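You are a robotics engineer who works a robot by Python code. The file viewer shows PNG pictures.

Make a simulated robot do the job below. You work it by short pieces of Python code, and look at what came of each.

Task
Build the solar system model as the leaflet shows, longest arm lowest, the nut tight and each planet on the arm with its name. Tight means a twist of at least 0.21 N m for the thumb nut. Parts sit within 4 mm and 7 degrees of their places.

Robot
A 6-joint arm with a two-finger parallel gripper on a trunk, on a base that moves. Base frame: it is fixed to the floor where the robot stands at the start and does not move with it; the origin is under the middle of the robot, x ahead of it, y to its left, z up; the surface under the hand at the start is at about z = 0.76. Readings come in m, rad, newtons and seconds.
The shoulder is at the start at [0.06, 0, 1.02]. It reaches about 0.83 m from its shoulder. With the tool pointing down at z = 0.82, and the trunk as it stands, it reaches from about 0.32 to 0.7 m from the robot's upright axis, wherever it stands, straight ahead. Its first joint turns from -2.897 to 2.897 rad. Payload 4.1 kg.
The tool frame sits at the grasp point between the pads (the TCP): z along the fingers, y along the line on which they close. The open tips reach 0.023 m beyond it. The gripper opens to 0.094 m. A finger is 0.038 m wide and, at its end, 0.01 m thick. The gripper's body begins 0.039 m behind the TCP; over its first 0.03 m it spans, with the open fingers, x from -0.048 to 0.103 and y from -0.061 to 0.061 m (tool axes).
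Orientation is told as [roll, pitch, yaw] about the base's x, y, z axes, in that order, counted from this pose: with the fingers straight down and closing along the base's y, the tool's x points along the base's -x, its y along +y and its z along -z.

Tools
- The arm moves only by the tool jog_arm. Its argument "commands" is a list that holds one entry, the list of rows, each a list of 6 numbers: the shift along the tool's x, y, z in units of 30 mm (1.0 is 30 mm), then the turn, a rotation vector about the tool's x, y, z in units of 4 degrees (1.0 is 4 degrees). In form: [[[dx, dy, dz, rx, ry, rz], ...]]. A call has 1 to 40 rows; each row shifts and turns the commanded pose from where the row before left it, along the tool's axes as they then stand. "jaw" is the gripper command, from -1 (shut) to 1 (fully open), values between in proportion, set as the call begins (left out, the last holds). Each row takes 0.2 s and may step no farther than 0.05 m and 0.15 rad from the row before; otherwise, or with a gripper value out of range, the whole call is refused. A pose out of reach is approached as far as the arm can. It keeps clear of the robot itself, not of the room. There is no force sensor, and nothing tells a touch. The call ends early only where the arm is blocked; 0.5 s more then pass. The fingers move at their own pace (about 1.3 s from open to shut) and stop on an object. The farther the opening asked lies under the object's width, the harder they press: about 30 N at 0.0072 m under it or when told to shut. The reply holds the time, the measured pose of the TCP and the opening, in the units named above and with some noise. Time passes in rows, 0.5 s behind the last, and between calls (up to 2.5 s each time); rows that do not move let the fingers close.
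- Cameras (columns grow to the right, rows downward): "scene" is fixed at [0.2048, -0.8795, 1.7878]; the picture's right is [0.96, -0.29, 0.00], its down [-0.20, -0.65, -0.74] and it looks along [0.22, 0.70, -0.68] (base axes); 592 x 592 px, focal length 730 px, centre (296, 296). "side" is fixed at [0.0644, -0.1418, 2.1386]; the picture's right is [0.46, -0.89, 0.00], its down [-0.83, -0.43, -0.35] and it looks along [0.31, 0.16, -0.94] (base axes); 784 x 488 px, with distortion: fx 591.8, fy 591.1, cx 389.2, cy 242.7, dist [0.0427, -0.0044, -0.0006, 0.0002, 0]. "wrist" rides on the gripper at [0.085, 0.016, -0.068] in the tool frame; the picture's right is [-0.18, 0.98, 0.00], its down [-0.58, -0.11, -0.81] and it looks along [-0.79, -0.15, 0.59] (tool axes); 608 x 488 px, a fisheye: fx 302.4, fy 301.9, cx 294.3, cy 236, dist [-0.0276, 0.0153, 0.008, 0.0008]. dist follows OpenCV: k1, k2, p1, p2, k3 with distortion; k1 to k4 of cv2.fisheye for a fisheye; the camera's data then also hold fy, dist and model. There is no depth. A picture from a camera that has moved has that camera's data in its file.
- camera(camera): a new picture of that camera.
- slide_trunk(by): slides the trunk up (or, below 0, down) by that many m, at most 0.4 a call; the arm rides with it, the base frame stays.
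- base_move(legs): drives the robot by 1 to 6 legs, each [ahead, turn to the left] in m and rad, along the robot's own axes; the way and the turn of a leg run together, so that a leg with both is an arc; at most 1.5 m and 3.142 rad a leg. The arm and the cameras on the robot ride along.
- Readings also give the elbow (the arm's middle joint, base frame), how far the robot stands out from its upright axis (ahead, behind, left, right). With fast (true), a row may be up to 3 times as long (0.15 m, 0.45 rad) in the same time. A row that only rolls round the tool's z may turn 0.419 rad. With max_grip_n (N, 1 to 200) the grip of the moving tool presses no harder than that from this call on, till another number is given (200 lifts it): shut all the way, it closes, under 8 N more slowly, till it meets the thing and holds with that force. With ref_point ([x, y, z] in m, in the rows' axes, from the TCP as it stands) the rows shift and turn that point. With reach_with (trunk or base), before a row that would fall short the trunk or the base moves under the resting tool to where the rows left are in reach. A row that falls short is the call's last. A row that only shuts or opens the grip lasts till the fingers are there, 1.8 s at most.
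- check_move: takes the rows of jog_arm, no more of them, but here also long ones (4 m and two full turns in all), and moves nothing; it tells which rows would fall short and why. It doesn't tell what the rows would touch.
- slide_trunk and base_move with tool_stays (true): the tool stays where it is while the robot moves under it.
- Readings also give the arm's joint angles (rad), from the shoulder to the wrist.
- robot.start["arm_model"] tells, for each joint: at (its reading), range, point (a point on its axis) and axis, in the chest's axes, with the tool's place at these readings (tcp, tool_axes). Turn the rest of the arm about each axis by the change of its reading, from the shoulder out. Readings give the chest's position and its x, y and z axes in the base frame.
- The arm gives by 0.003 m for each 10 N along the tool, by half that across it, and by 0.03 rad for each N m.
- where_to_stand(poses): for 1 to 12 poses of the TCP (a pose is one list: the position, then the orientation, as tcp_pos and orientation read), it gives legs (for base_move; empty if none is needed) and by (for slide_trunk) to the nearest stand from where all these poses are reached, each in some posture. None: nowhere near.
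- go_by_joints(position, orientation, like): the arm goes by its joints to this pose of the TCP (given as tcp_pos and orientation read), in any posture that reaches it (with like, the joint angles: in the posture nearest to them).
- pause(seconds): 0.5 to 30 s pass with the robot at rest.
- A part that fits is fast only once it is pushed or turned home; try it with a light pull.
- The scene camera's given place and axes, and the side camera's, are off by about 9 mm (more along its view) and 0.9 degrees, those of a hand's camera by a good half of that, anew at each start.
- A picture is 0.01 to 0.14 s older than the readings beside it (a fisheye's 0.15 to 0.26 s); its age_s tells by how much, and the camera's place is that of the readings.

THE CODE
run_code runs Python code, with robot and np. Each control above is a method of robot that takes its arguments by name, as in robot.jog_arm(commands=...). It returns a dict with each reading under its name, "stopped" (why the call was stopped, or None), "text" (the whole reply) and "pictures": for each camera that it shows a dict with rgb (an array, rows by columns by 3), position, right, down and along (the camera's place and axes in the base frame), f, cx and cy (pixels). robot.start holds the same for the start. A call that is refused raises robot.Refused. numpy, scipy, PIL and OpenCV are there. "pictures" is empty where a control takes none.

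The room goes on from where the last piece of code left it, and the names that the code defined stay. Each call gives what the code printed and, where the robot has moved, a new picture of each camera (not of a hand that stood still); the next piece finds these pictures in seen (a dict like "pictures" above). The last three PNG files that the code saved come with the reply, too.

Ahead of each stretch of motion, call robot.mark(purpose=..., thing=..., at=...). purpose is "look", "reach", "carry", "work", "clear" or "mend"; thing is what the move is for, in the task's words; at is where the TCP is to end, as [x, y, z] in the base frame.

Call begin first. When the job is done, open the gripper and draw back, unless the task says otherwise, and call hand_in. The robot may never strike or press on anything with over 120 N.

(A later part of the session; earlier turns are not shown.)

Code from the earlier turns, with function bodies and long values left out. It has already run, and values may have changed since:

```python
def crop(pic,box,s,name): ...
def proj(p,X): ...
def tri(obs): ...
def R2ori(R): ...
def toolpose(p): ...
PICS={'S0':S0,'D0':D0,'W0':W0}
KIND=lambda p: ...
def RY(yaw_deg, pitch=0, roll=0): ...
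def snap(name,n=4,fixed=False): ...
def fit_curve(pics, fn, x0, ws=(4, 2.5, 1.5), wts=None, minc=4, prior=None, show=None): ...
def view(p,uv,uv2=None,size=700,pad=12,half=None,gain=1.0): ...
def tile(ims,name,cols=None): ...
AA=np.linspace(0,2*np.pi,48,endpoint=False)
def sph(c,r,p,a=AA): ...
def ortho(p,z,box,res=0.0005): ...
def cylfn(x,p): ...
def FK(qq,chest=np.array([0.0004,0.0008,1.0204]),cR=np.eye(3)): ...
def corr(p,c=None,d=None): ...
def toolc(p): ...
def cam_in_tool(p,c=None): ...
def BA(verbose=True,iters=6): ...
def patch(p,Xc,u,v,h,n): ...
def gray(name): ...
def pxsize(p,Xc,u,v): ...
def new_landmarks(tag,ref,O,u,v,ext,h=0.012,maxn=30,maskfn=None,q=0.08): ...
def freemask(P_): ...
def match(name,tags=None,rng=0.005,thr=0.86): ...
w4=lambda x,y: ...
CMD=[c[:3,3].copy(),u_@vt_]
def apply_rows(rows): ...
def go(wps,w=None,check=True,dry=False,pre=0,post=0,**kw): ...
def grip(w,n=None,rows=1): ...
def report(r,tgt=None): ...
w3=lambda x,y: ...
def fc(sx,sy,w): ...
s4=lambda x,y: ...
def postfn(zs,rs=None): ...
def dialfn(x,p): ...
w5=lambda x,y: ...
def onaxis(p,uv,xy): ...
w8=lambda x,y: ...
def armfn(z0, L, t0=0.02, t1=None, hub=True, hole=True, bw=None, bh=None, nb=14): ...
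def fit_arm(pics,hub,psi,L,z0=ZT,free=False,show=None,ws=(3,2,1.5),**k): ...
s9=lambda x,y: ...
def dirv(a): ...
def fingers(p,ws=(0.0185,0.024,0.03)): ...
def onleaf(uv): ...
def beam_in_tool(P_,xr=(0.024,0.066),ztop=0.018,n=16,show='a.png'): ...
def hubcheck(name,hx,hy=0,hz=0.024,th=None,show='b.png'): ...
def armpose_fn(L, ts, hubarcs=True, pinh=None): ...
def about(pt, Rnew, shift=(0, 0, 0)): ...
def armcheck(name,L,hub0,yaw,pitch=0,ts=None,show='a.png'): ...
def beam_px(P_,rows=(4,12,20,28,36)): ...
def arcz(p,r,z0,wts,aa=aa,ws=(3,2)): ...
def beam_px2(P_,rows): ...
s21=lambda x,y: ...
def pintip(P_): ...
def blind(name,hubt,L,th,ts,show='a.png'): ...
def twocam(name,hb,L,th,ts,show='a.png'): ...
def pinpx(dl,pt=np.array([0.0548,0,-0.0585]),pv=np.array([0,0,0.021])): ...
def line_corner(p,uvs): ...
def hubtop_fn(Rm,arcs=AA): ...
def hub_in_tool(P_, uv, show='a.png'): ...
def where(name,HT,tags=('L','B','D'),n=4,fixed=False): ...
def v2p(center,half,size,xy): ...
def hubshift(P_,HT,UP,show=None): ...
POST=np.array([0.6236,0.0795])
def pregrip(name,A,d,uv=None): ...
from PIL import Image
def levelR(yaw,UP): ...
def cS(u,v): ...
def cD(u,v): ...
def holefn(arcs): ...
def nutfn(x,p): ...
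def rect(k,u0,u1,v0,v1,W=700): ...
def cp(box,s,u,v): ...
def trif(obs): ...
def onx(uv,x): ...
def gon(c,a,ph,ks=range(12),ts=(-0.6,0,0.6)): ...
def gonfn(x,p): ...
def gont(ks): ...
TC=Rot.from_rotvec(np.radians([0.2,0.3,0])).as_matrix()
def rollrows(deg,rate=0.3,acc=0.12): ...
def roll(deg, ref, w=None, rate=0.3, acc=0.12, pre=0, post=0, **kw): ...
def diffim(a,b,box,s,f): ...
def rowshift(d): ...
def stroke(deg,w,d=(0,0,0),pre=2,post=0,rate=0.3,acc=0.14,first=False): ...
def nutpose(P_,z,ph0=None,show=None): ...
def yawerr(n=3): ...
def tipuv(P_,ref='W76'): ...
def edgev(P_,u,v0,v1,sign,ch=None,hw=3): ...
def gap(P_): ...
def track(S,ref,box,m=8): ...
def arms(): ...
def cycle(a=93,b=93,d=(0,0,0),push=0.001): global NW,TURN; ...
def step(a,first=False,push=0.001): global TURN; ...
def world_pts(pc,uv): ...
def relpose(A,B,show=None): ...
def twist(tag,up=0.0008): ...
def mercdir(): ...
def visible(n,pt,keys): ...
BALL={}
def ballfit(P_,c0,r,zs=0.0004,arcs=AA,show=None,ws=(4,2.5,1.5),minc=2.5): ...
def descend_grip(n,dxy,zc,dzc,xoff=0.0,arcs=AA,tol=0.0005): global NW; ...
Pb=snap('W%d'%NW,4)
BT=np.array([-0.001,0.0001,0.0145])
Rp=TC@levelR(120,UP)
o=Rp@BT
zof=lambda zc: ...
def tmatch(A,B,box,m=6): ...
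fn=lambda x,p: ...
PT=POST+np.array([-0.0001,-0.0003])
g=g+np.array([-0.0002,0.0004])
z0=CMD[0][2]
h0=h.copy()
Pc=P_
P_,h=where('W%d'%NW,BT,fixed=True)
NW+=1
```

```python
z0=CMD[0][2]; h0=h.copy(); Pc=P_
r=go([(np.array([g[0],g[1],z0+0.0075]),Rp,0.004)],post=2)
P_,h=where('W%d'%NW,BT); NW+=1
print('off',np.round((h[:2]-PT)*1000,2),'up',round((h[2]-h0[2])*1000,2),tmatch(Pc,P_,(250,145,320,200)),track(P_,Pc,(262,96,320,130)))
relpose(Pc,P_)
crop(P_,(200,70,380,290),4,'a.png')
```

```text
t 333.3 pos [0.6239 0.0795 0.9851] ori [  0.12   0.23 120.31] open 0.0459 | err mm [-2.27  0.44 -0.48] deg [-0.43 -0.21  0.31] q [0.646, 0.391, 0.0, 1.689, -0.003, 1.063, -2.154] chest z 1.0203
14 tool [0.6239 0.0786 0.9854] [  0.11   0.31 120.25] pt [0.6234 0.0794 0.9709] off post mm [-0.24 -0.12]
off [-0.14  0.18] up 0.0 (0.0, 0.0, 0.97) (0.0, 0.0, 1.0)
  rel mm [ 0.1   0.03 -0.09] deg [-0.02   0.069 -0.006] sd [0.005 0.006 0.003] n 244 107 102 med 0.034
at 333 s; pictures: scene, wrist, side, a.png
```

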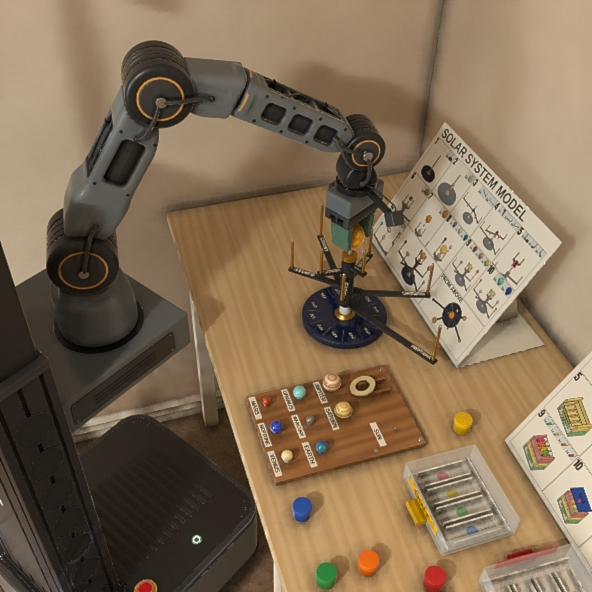

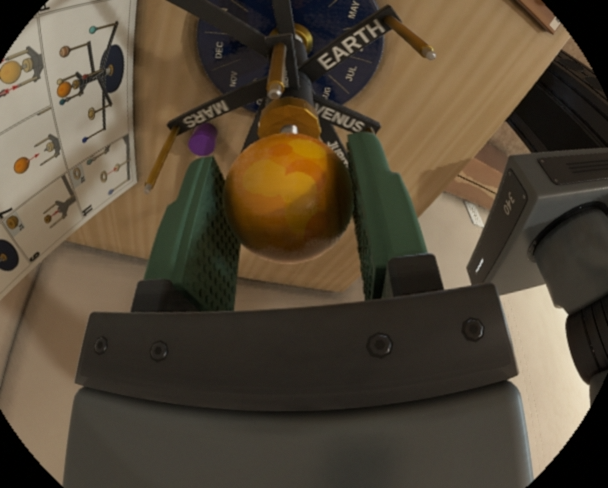

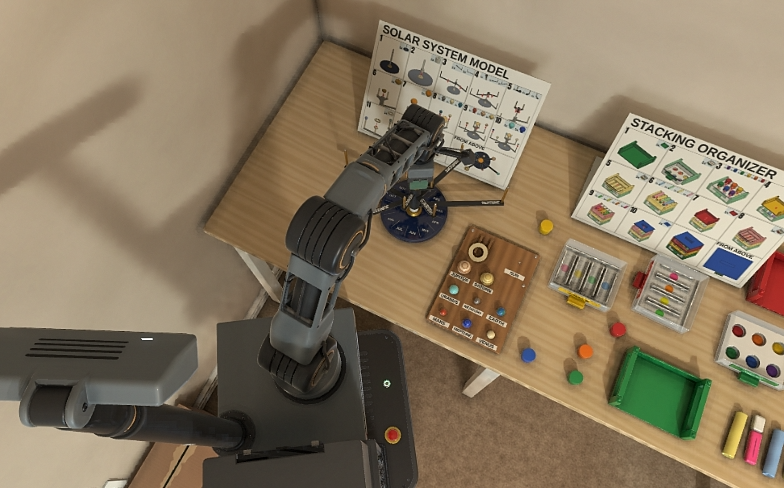

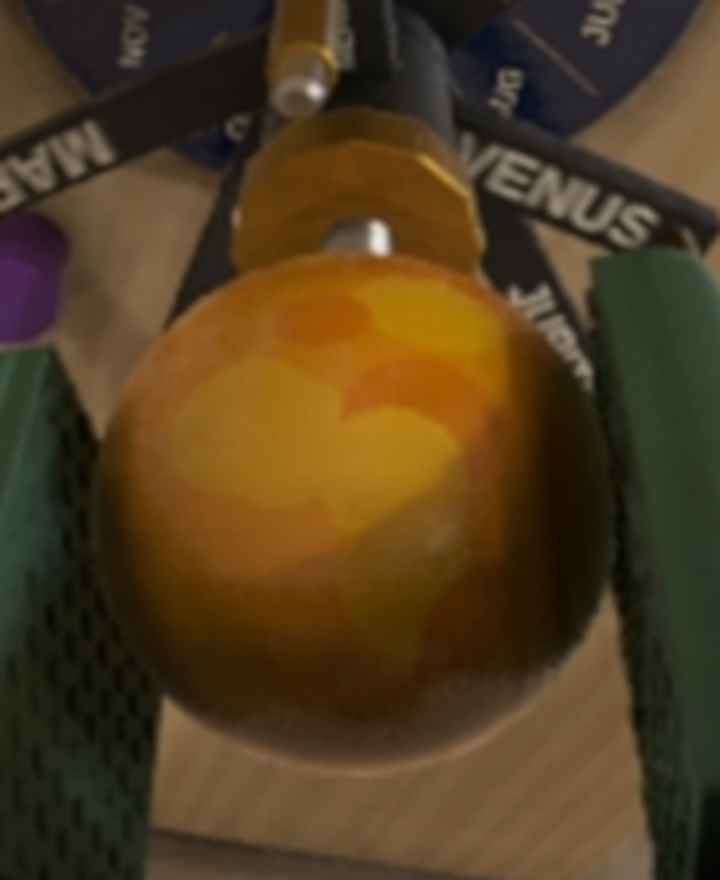

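```python
Pc=P_; p=CMD[0].copy()
robot.mark(purpose='clear',thing="Sun",at=[float(p[0]),float(p[1]),1.035])
r=go([(np.array([p[0]-0.001,p[1],1.032]),RY(120),0.03)],w=0.062,pre=2,post=1)
k='W%d'%NW; NW+=1; P_,_=where(k,np.zeros(3),fixed=True); KSUN=k
crop(P_,(100,0,500,300),3,'a.png')
b=BALL['mercury']; YW=117; t=b[:2]-0.010*dirv(YW)
robot.mark(purpose='reach',thing="Mercury",at=[float(t[0]),float(t[1]),float(b[2]+0.018)])
r=go([(np.array([0.52,-0.09,1.0]),RY(YW),0.048,0.08),(np.array([t[0],t[1],0.90]),None,0.048,0.04),(np.array([t[0],t[1],0.835]),None,0.03)],w=0.026,post=2)
def hoverfit(n,xoff,YW,zs=0.0003):
    global NW
    k='W%d'%NW; NW+=1; P_=snap(k,4,fixed=True); m=match(k,tags=('L','B','D')); BA(0,3); tp,tR=toolc(P_); b=BALL[n]
    x,q=fit_curve(P_,lambda x,p: sph(x[:3],x[3],p),b,ws=(4,2.5,1.5),minc=3,prior=[1,1,zs,0.0002],show='b.png')
    d=(x[:2]+b[:2])/2+xoff*dirv(YW)-tp[:2]
    print(k,m,np.round(x,4),q,'vs',np.round((x-b)*1000,2),'move',np.round(d*1000,2),'z err',round((tp[2]-CMD[0][2])*1000,2)); return d
dxy=hoverfit('mercury',-0.010,YW)
crop(PICS['S%d'%(NW-1)],(270,190,450,370),5,'c.png')
```

```text
t 335.7 pos [0.624  0.0792 1.0332] ori [  0.     0.25 120.26] open 0.0620 | err mm [-1.17  0.21  1.23] deg [-0.22 -0.12  0.26] q [0.644, 0.339, 0.0, 1.616, -0.003, 1.185, -2.154] chest z 1.0204
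17 tool [0.6236 0.0791 1.0331] [  0.13   0.24 120.29] pt [0.6236 0.0791 1.0331] off post mm [-0.01 -0.36]
t 338.8 pos [ 0.48   -0.1684  0.8373] ori [ -0.18   0.65 117.23] open 0.0258 | err mm [-1.19 -1.58  2.29] deg [-0.5  -0.46  0.23] q [1.295, 0.552, 0.0, 1.97, -0.002, 0.611, -2.752] chest z 1.0204
W110 6 [ 0.476  -0.1577  0.7822  0.0072] (0.25, 45) vs [-0.61  0.17  0.01  0.63] move [0.34 1.55] z err 1.99
at 339 s; pictures: scene, wrist, side, a.png, b.png, c.png
```

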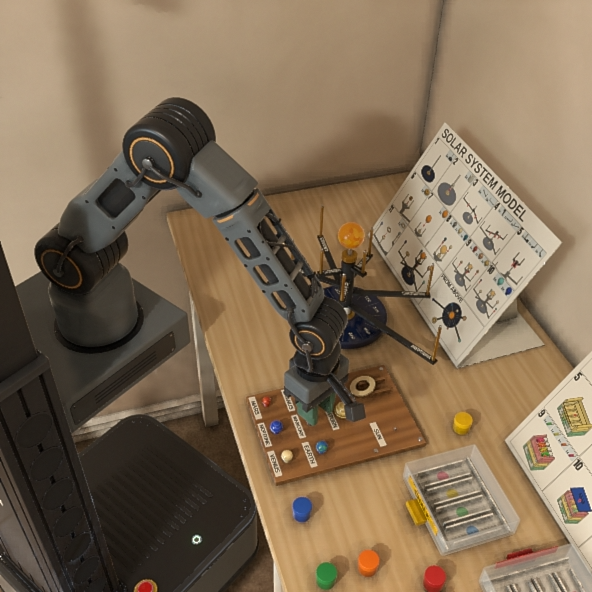

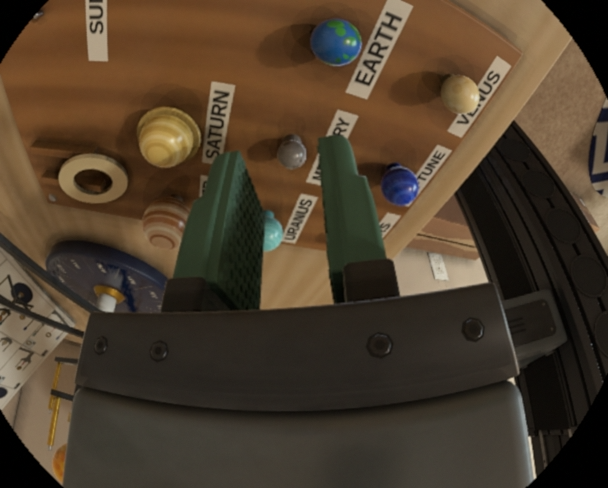

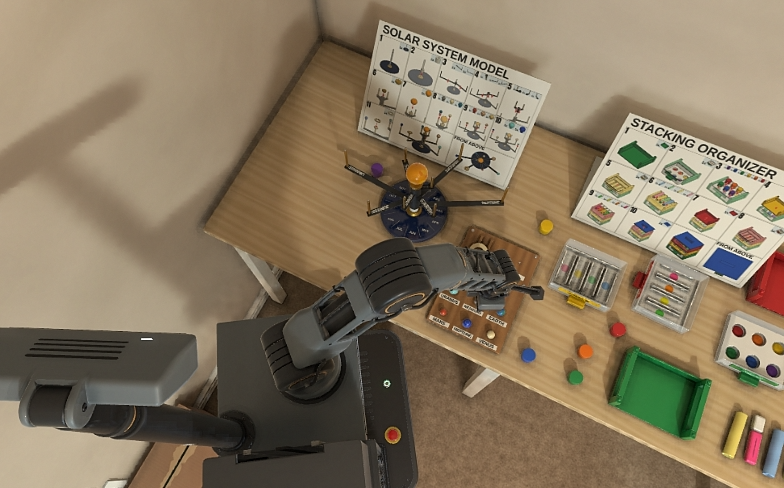

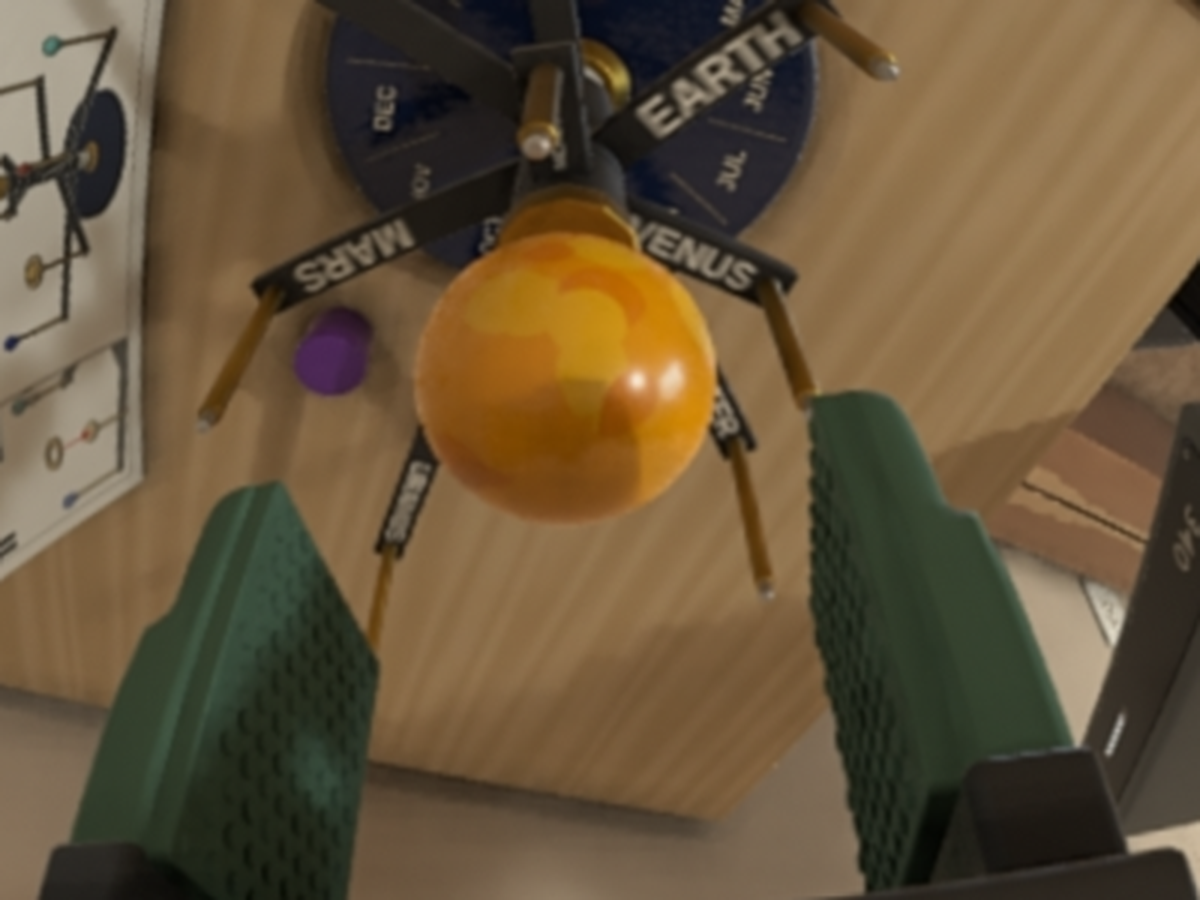

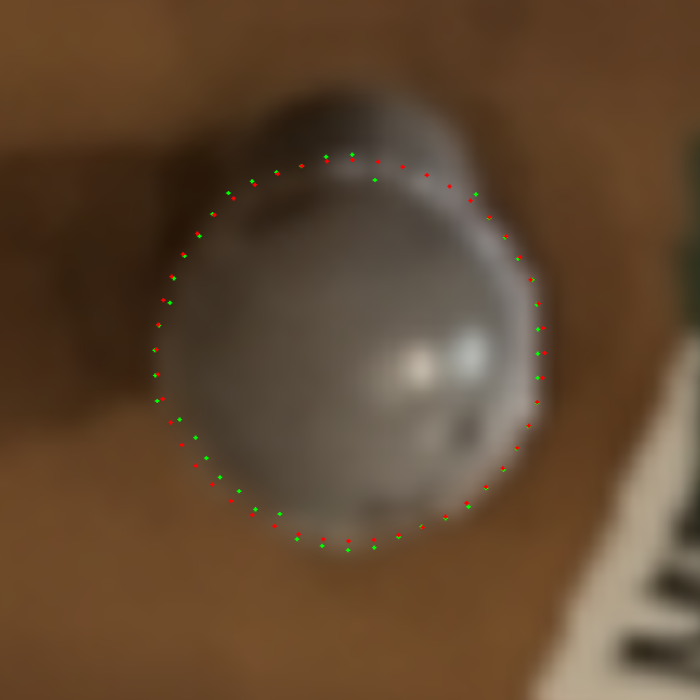

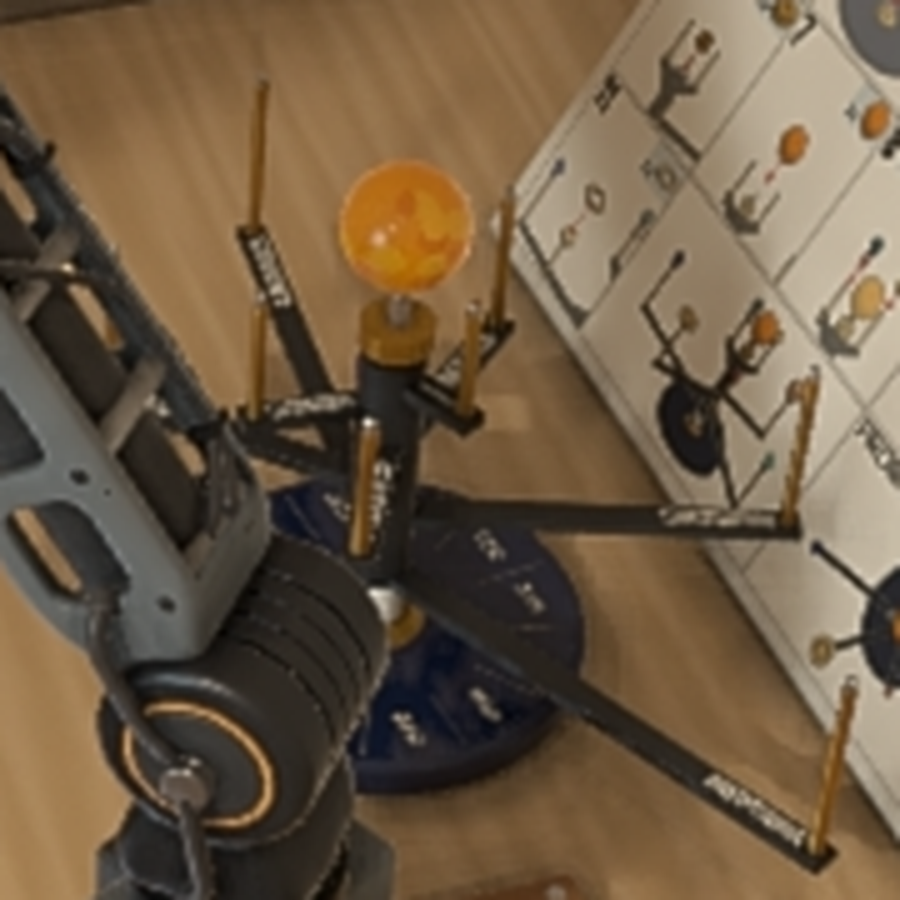

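```python
BALL['mercury']=np.array([0.4762,-0.1578,0.7826,0.007])
for k in ('Wb1507',): print(match(k,tags=('L','B','D'))); BA(0,3)
ARM=dict(neptune=(0.2137,297,0,0.0915),uranus=(0.192,86.9,1,0.0875),saturn=(0.1563,339.8,2,0.082),jupiter=(0.117,137.5,3,0.077),mars=(0.090,42,4,0.073),earth=(0.072,243,5,0.067),venus=(0.054,179,6,0.061),mercury=(0.036,297,7,0.057))
PIN={}
for n,(L,a,i,hh) in ARM.items():
    zb=0.8015+i*0.0139; PIN[n]=np.array([*(POST+L*dirv(a)),zb+hh])
def showpins(n,ks,file=None,hf=None):
    ims=[]
    for k in ks:
        pc=corr(PICS[k]); P=PIN[n]; pts=np.array([P,P-[0,0,0.005],P-[0,0,ARM[n][3]-0.006]])
        uv=proj(pc,pts); ims.append(view(pc,np.vstack([uv[:1]]*6+[uv[1:2]]),size=300,half=hf or (16 if k[0]=='W' else 8),gain=1.2))
    return ims
ims=[]
for n in ['mercury','venus','earth','mars']: ims+=showpins(n,['Wb1507','W102','W107','W109','S110','D110'])
tile(ims,'a.png',cols=6)
```

```text
9
at 339 s; pictures: a.png
```

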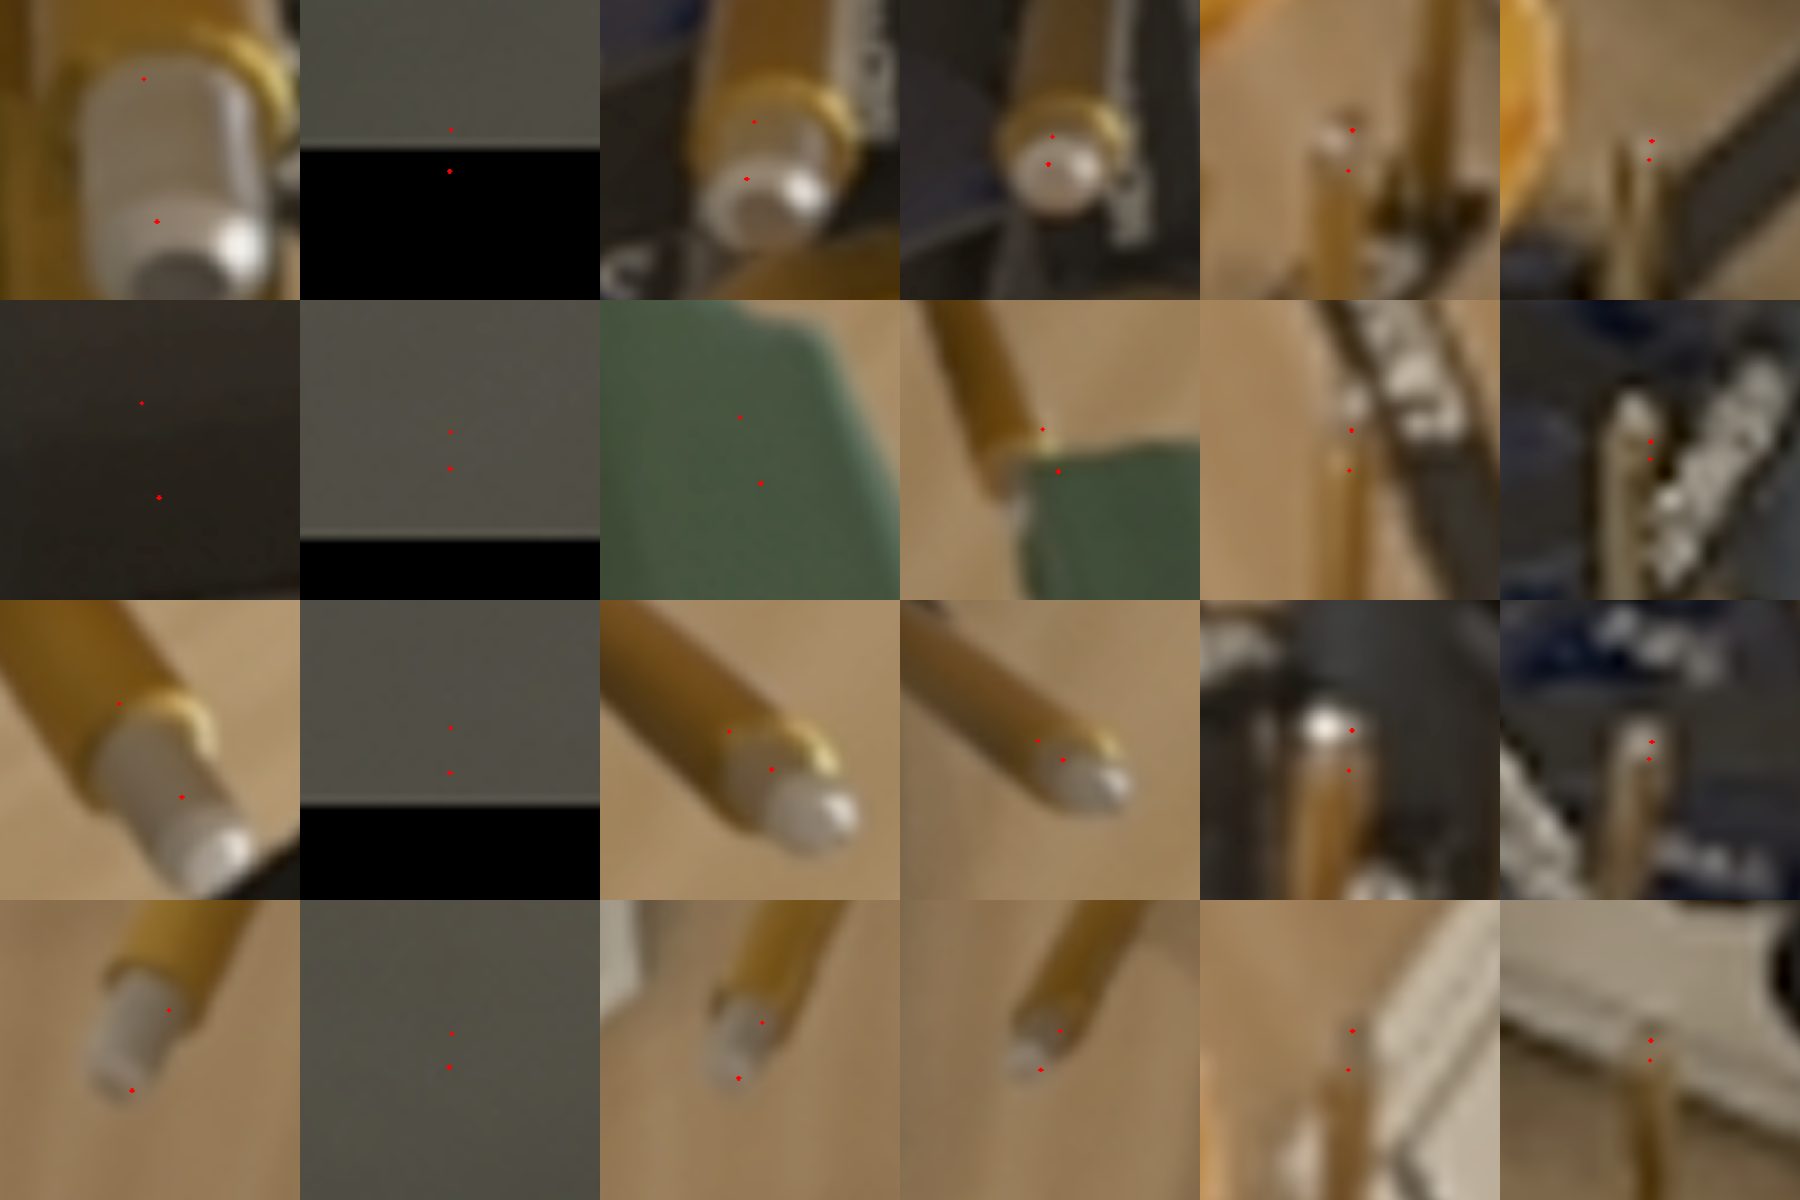

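```python
def pinfn(x,p,zr=(0.036,0.009),tip=True):
    d=np.array(x[:3])-p['position']; el=np.arctan2(-d[2],np.hypot(d[0],d[1])); f=np.array([d[0],d[1],0]); f/=np.linalg.norm(f); u=np.array([-f[1],f[0],0]); Z=np.array([0,0,1.])
    P=[];N=[];T=[]
    for z in np.linspace(zr[0],zr[1],7):
        for s in (-1,1): P.append(np.array(x[:3])-z*Z+s*0.0028*u); N.append(s*u); T.append(Z)
    if tip and KIND(p)=='wrist':
        rr,zz=(0.002,0.0007) if el>np.pi/4 else (0.0013,0.0)
        for a in np.radians([-30,-15,0,15,30]):
            n=np.cos(a)*f+np.sin(a)*u; P.append(np.array(x[:3])-zz*Z+rr*n); N.append(n+Z); T.append(np.cross(Z,n))
        for s in (-1,1):
            for z in (0.0015,0.003): P.append(np.array(x[:3])-z*Z+s*0.002*u); N.append(s*u); T.append(Z)
    return np.array(P),(np.array(N),np.array(T))
def clickpin(n,obs,size=300):
    o=[]
    for k,(u,v) in obs.items():
        pc=corr(PICS[k]); P=PIN[n]; uv=proj(pc,np.array([P,P-[0,0,0.005]])); c=(uv.min(0)+uv.max(0))/2; hf=16 if k[0]=='W' else 8
        d=(np.array([u,v])-size/2)*2*hf/size; o.append((pc,c+d))
    return tri(o)
for n,obs in dict(mercury={'Wb1507':(178,285),'W107':(163,212),'W109':(153,183),'S110':(140,125),'D110':(135,142)},venus={'W109':(130,215),'S110':(150,95),'D110':(133,103)},earth={'Wb1507':(222,275),'W107':(222,228),'W109':(203,193),'S110':(128,118),'D110':(138,135)},mars={'Wb1507':(115,182),'W107':(130,172),'W109':(125,163),'S110':(153,128),'D110':(150,130)}).items():
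    x,res=clickpin(n,obs); print(n,x,res); PIN[n]=x
```

```text
mercury [0.639  0.0485 0.956 ] [array([-2. , -1.3]), array([0.1, 0.2]), array([0.8, 0.7]), array([-0.1, -0.1]), array([0.2, 0.1])]
venus [0.571  0.0835 0.9482] [array([-0.7,  0.4]), array([ 0.3, -0.3]), array([0. , 0.5])]
earth [0.589  0.016  0.9403] [array([-0.8,  0.8]), array([-0.3, -0.6]), array([-0.5,  0.1]), array([ 0.2, -0.4]), array([0.1, 0.5])]
mars [0.6916 0.1404 0.9295] [array([ 0.1, -0.3]), array([-0.4,  0.3]), array([0.4, 0.6]), array([0.3, 0.1]), array([-0. ,  0.2])]
at 339 s; pictures: none, as the robot has not moved
```

```python
for n,ks in dict(mercury=['Wb1507','W107','W109','S110'],venus=['W109','S110','D110'],earth=['Wb1507','W107','W109','S110'],mars=['Wb1507','W107','W109','S110']).items():
    x,q=fit_curve([PICS[k] for k in ks],lambda x,p:pinfn(x,p,zr=(0.028,0.008)),PIN[n],ws=(2,1.2,1.0),minc=2,prior=[0.002,0.002,0.001]); print(n,x,q,np.round((x-PIN[n])*1000,2),'L',np.linalg.norm(x[:2]-POST),np.degrees(np.arctan2(*(x[:2]-POST)[::-1]))); PIN[n]=x
ims=[]
for n in ['mercury','venus','earth','mars']: ims+=showpins(n,['Wb1507','W103','W107','W109','S110','D110'])
tile(ims,'a.png',cols=6)
```

```text
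mercury [0.6394 0.0477 0.9574] (0.24, 67) [ 0.49 -0.85  1.49] L 0.035548720610661354 -63.53321218132764
venus [0.5708 0.0836 0.947 ] (0.15, 41) [-0.25  0.13 -1.22] L 0.05298275598442004 175.57452950248344
earth [0.5892 0.0159 0.94  ] (0.2, 80) [ 0.19 -0.15 -0.31] L 0.07231715601382635 -118.3987099005636
mars [0.6914 0.1401 0.9302] (0.17, 81) [-0.19 -0.28  0.68] L 0.09092469614649738 41.81187812808095
at 339 s; pictures: a.png
```

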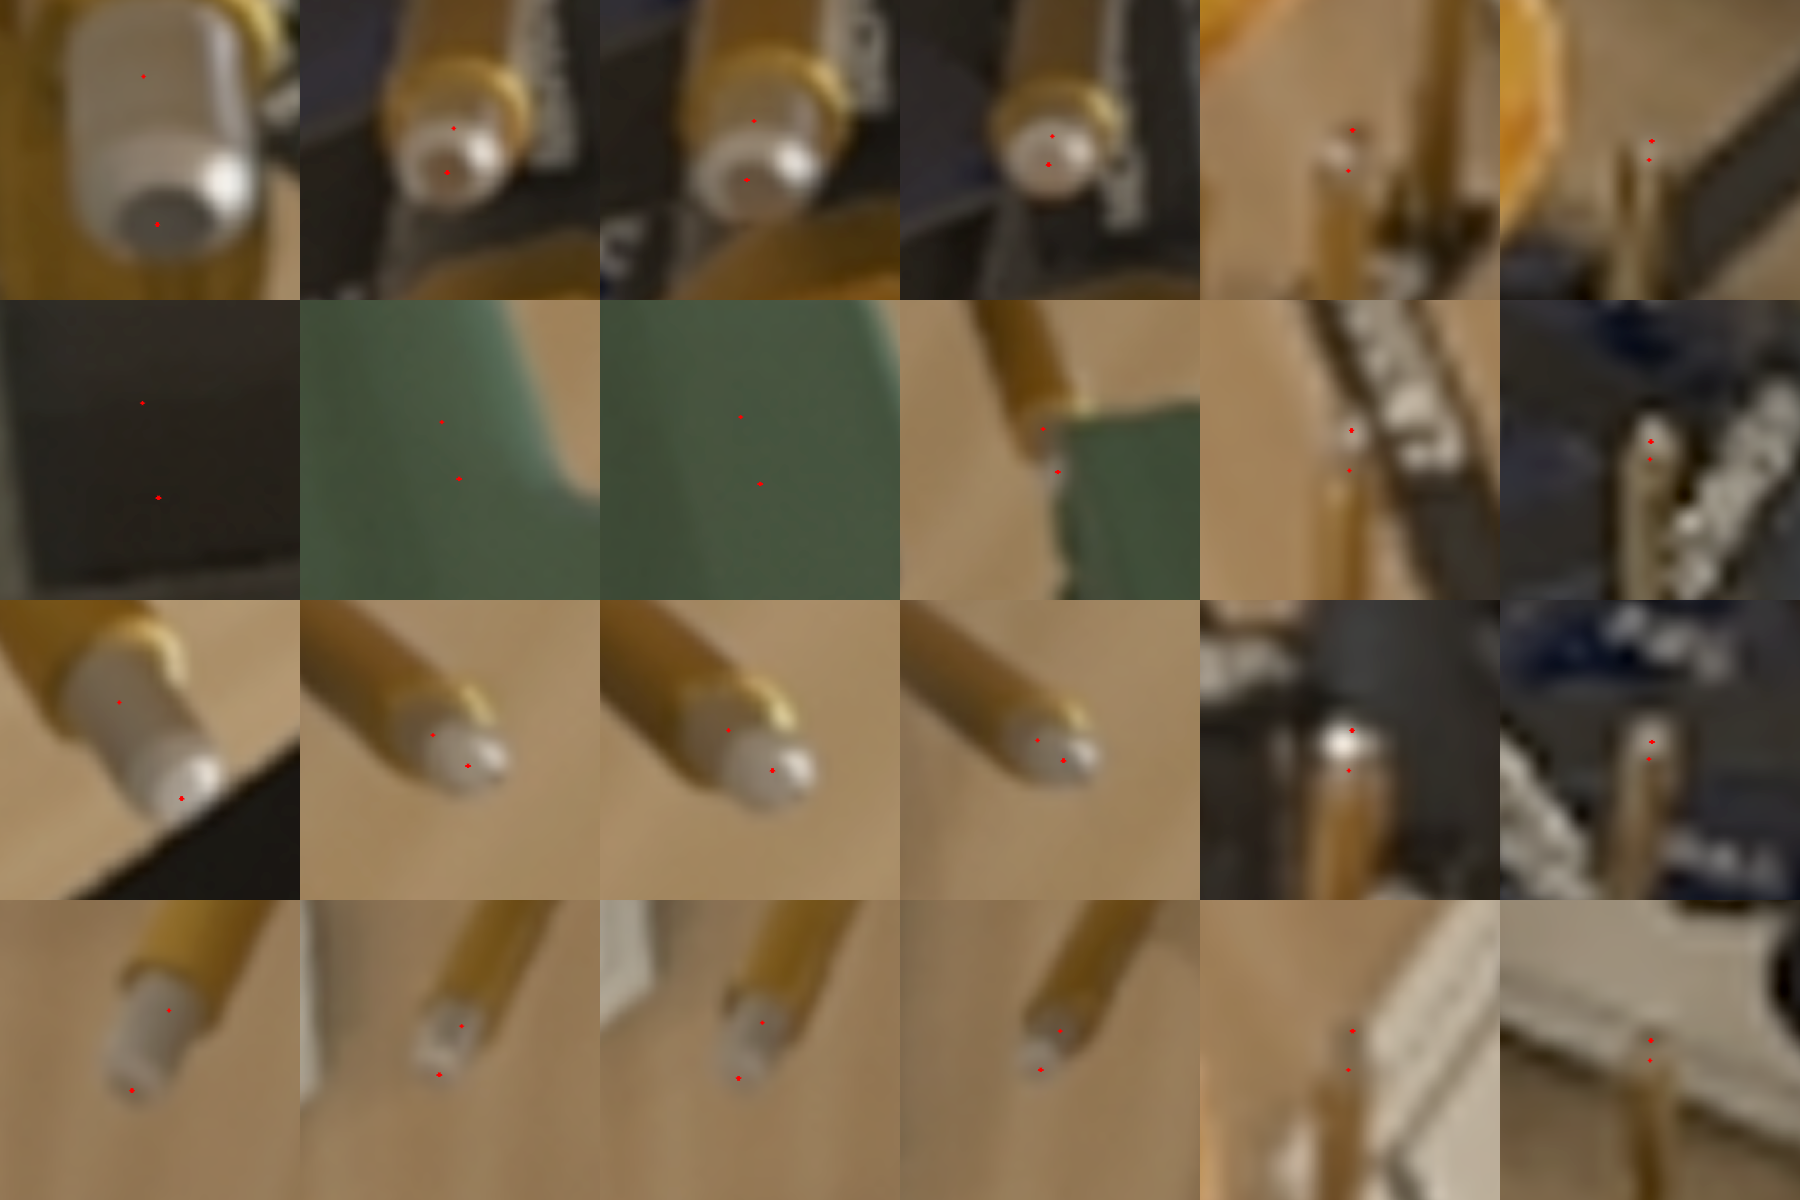

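```python
PIN['mercury']=np.array([0.6392,0.0477,0.9572])
BA_=np.radians(np.r_[np.arange(-60,45,10),np.arange(135,300,10)])
pc=cam_in_tool(PICS['W110']); 
print(np.round(proj(pc,sph([-0.01,0,0.018],0.007,pc,np.radians([0,90,180,270]))[0]),1))
rows,Pa,xa=descend_grip('mercury',dxy-0.0012*dirv(117),0.7826+0.018,0.002)
```

```text
[[309.8 206.9]
 [292.  189.2]
 [274.3 207. ]
 [292.1 224.6]]
t 340.3 pos [ 0.4819 -0.1671  0.8007] ori [ -0.13   0.66 117.33] open 0.0258 | err mm [-0.17 -0.75  2.06] deg [-0.53 -0.42  0.33] q [1.29, 0.642, 0.0, 1.958, -0.002, 0.531, -2.745] chest z 1.0204
W111 4 expected [-11.5    1.46  17.84] seen [-12.35   1.88  19.06] (0.22, 47)
at 340 s; pictures: scene, wrist, side, b.png
```

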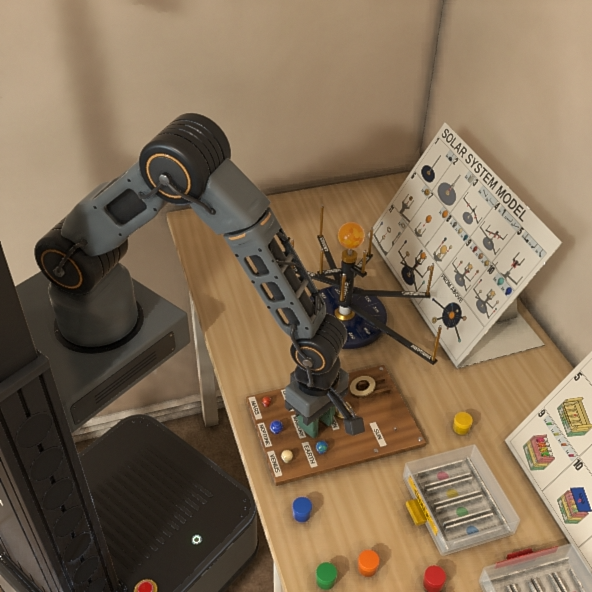

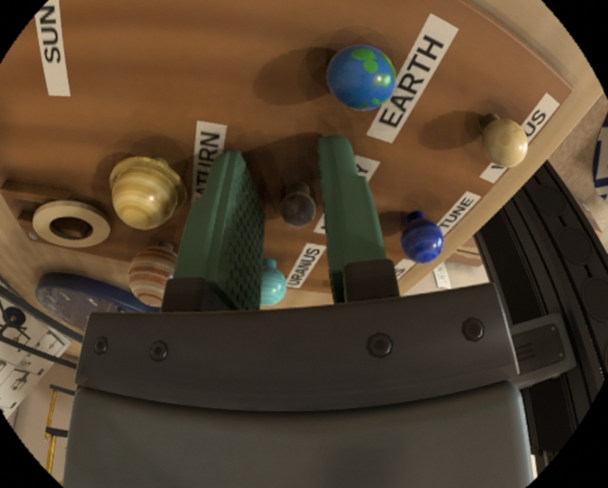

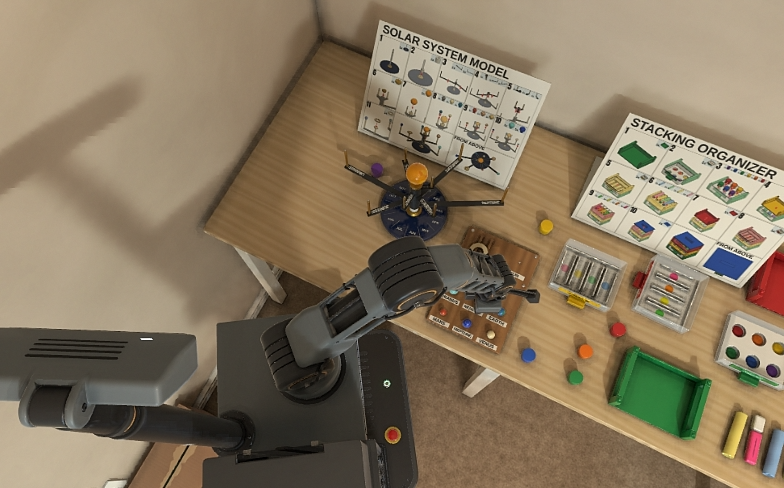

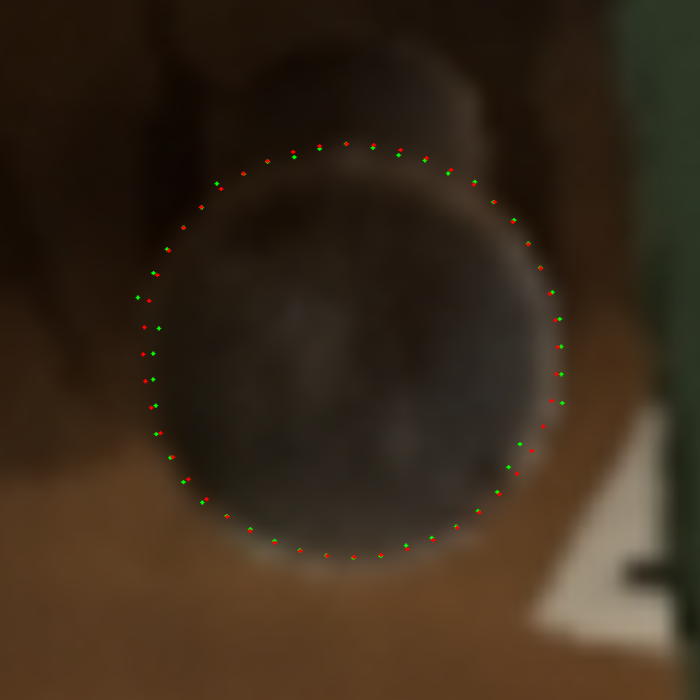

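```python
def closeon(n,rows,Pa,arcs=AA,zs=0.0001):
    global NW
    b=BALL[n]
    if abs(rows[0][1])>0:
        r=robot.jog_arm(commands=[rows[:1]]); apply_rows(rows[:1])
    r=grip(0.0,rows=2)
    k='W%d'%NW; NW+=1; Pb=snap(k,6); m=match(k,tags=('L','B','D')); BA(0,3); tp,tR=toolc(Pb)
    c0=tR.T@(b[:3]-tp); x,q=ballfit(Pb,[c0[0],0,c0[2]],b[3],zs=zs,arcs=arcs,show='b.png',ws=(2.5,1.5,1.2),minc=1.5)
    print(k,m,'expected',np.round(c0*1000,2),'seen',np.round(x*1000,2),q)
    tile([view(P,proj(cam_in_tool(Pb),c0[None]),size=700,half=max(40,b[3]*3500),gain=1.5) for P in (Pa,Pb)],'a.png',cols=2)
    return Pb,c0,x,tR.T@np.array([0,0,1.])
rows[0][1]=0.0017/0.03
Pb,c0,x,UP=closeon('mercury',rows,Pa,arcs=np.radians(np.arange(110,320,10)))
```

```text
t 342.0 pos [ 0.482  -0.1669  0.8006] ori [ -0.15   0.58 117.29] open 0.0121 | err mm [1.49 0.24 1.98] deg [-0.45 -0.4   0.29] q [1.295, 0.641, 0.0, 1.962, -0.002, 0.529, -2.752] chest z 1.0204
W112 4 expected [-11.43   0.02  18.07] seen [-10.98   0.38  18.08] (0.18, 15)
at 342 s; pictures: scene, wrist, side, b.png, a.png
```

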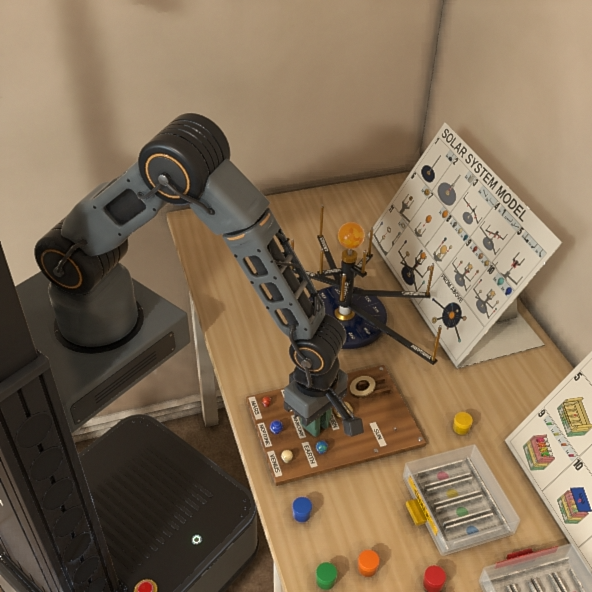

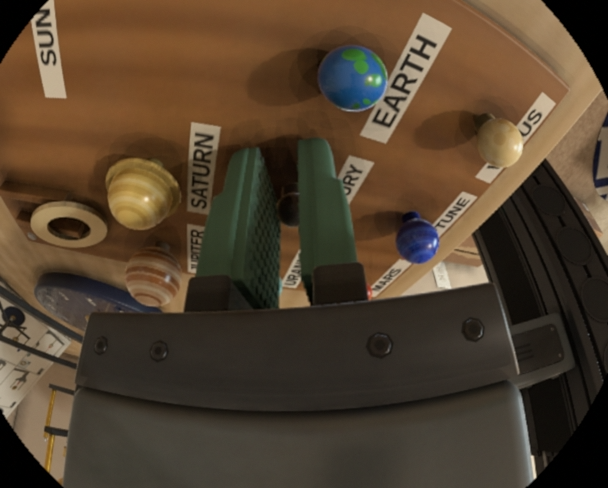

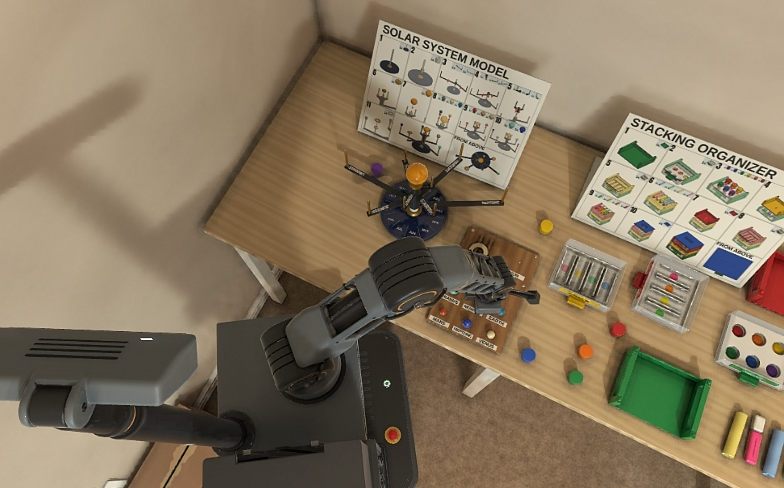

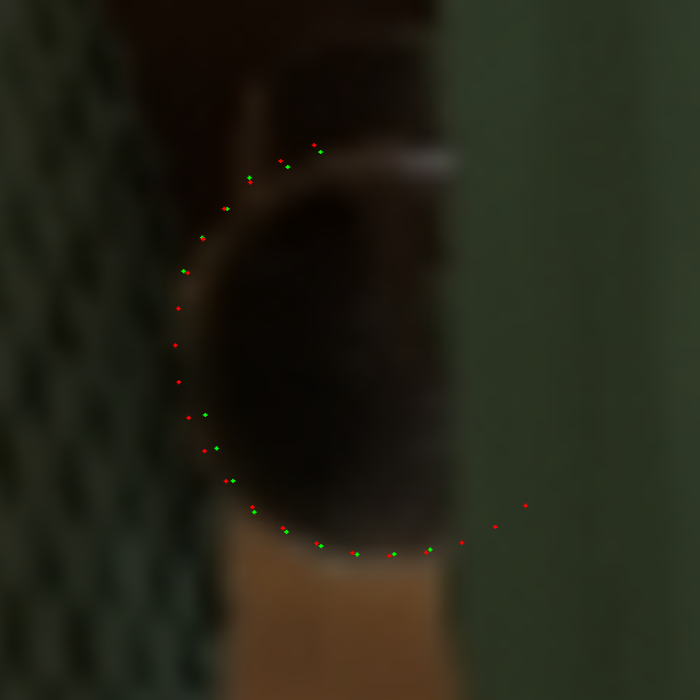

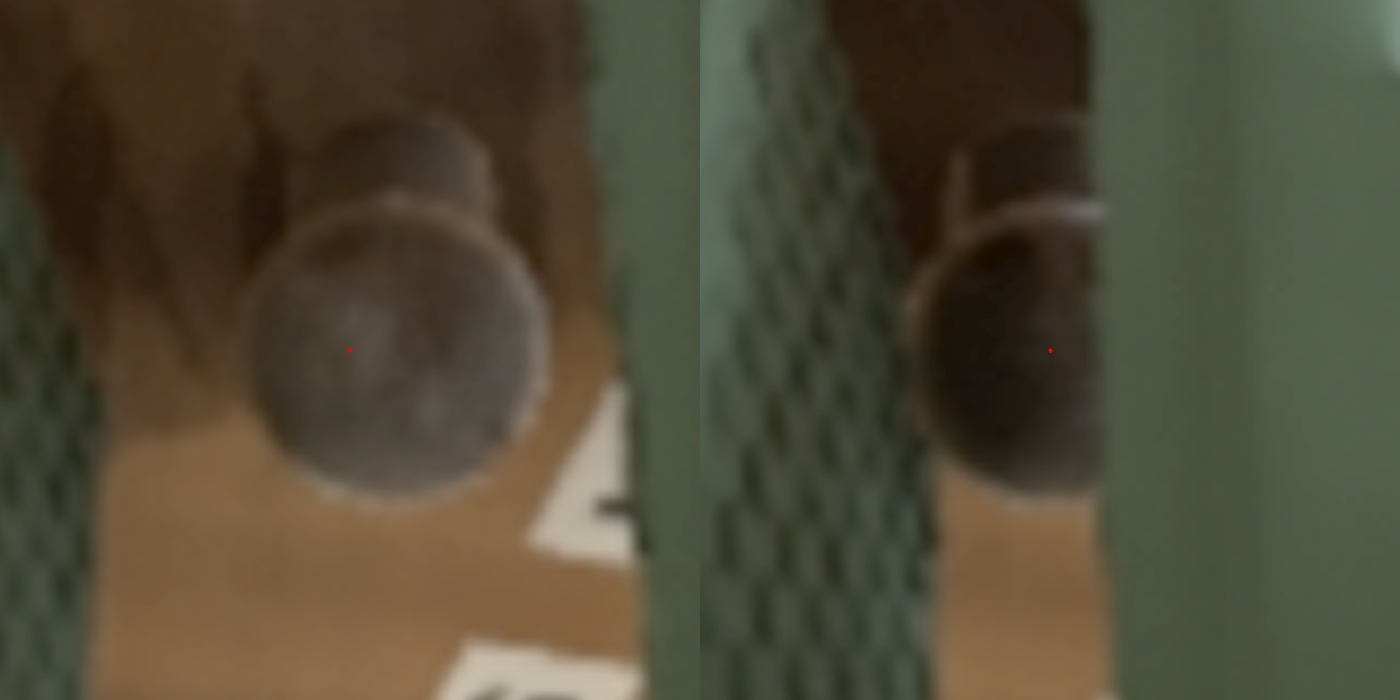

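```python
def setplace(n,YW,BT_,UP):
    global BT,Rp,o,g,ZS,PN
    BT=np.array(BT_); Rp=TC@levelR(YW,UP); o=Rp@BT; PN=PIN[n]; g=PN[:2]-o[:2]; ZS=PN[2]+BALL[n][3]-0.0005
def look(fixed=False):
    global NW,P_,h
    k='W%d'%NW; NW+=1; P_=snap(k,4,fixed=fixed); m=match(k,tags=('L','B','D')); BA(0,3); tp,tR=toolc(P_); h=tp+tR@BT
    print(k,m,'ori',np.round(np.degrees(R2ori(tR)),2),'off pin mm',np.round((h[:2]-PN[:2])*1000,2),'over seat',round((h[2]-ZS)*1000,2),'kin',np.round((toolpose(P_)[0]-tp)*1000,1))
    return k
def zoom(n,f='a.png',half=60):
    pc=corr(P_); tp,tR=toolc(P_); pts=np.array([PN,PN-[0,0,0.005],h,h-[0,0,BALL[n][3]+0.0045]])
    uv=proj(pc,pts); im=view(pc,uv[:2],uv[2:],size=900,half=half,gain=1.5); Image.fromarray(im).save(f)
setplace('mercury',117,[-0.0114,0.0001,0.0181],UP)
robot.mark(purpose='carry',thing="Mercury",at=[float(g[0]),float(g[1]),float(zof(ZS))])
p=CMD[0].copy(); pre=g+0.025*dirv(297)
wps=[(np.array([p[0],p[1],p[2]+0.012]),None,0.008,0.001),(np.array([p[0]+0.01,p[1]+0.01,0.99]),None,0.045,0.10),(np.array([pre[0],pre[1],zof(ZS+0.022)]),Rp,0.04,0.015),(np.array([g[0],g[1],zof(ZS+0.014)-0.002]),Rp,0.008)]
r=go(wps,post=2)
look(True); zoom('mercury')
```

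```text
t 345.9 pos [0.6428 0.0379 0.996 ] ori [ -0.16   0.47 117.28] open 0.0121 | err mm [-1.66  0.2   2.19] deg [-0.11 -0.28  0.28] q [0.726, 0.443, 0.0, 1.58, -0.007, 1.112, -2.182] chest z 1.0204
W113 20 ori [ -0.17   0.63 117.24] off pin mm [-1.62 -0.81] over seat 14.42 kin [ 0.   0.9 -0.3]
at 346 s; pictures: scene, wrist, side, a.png
```

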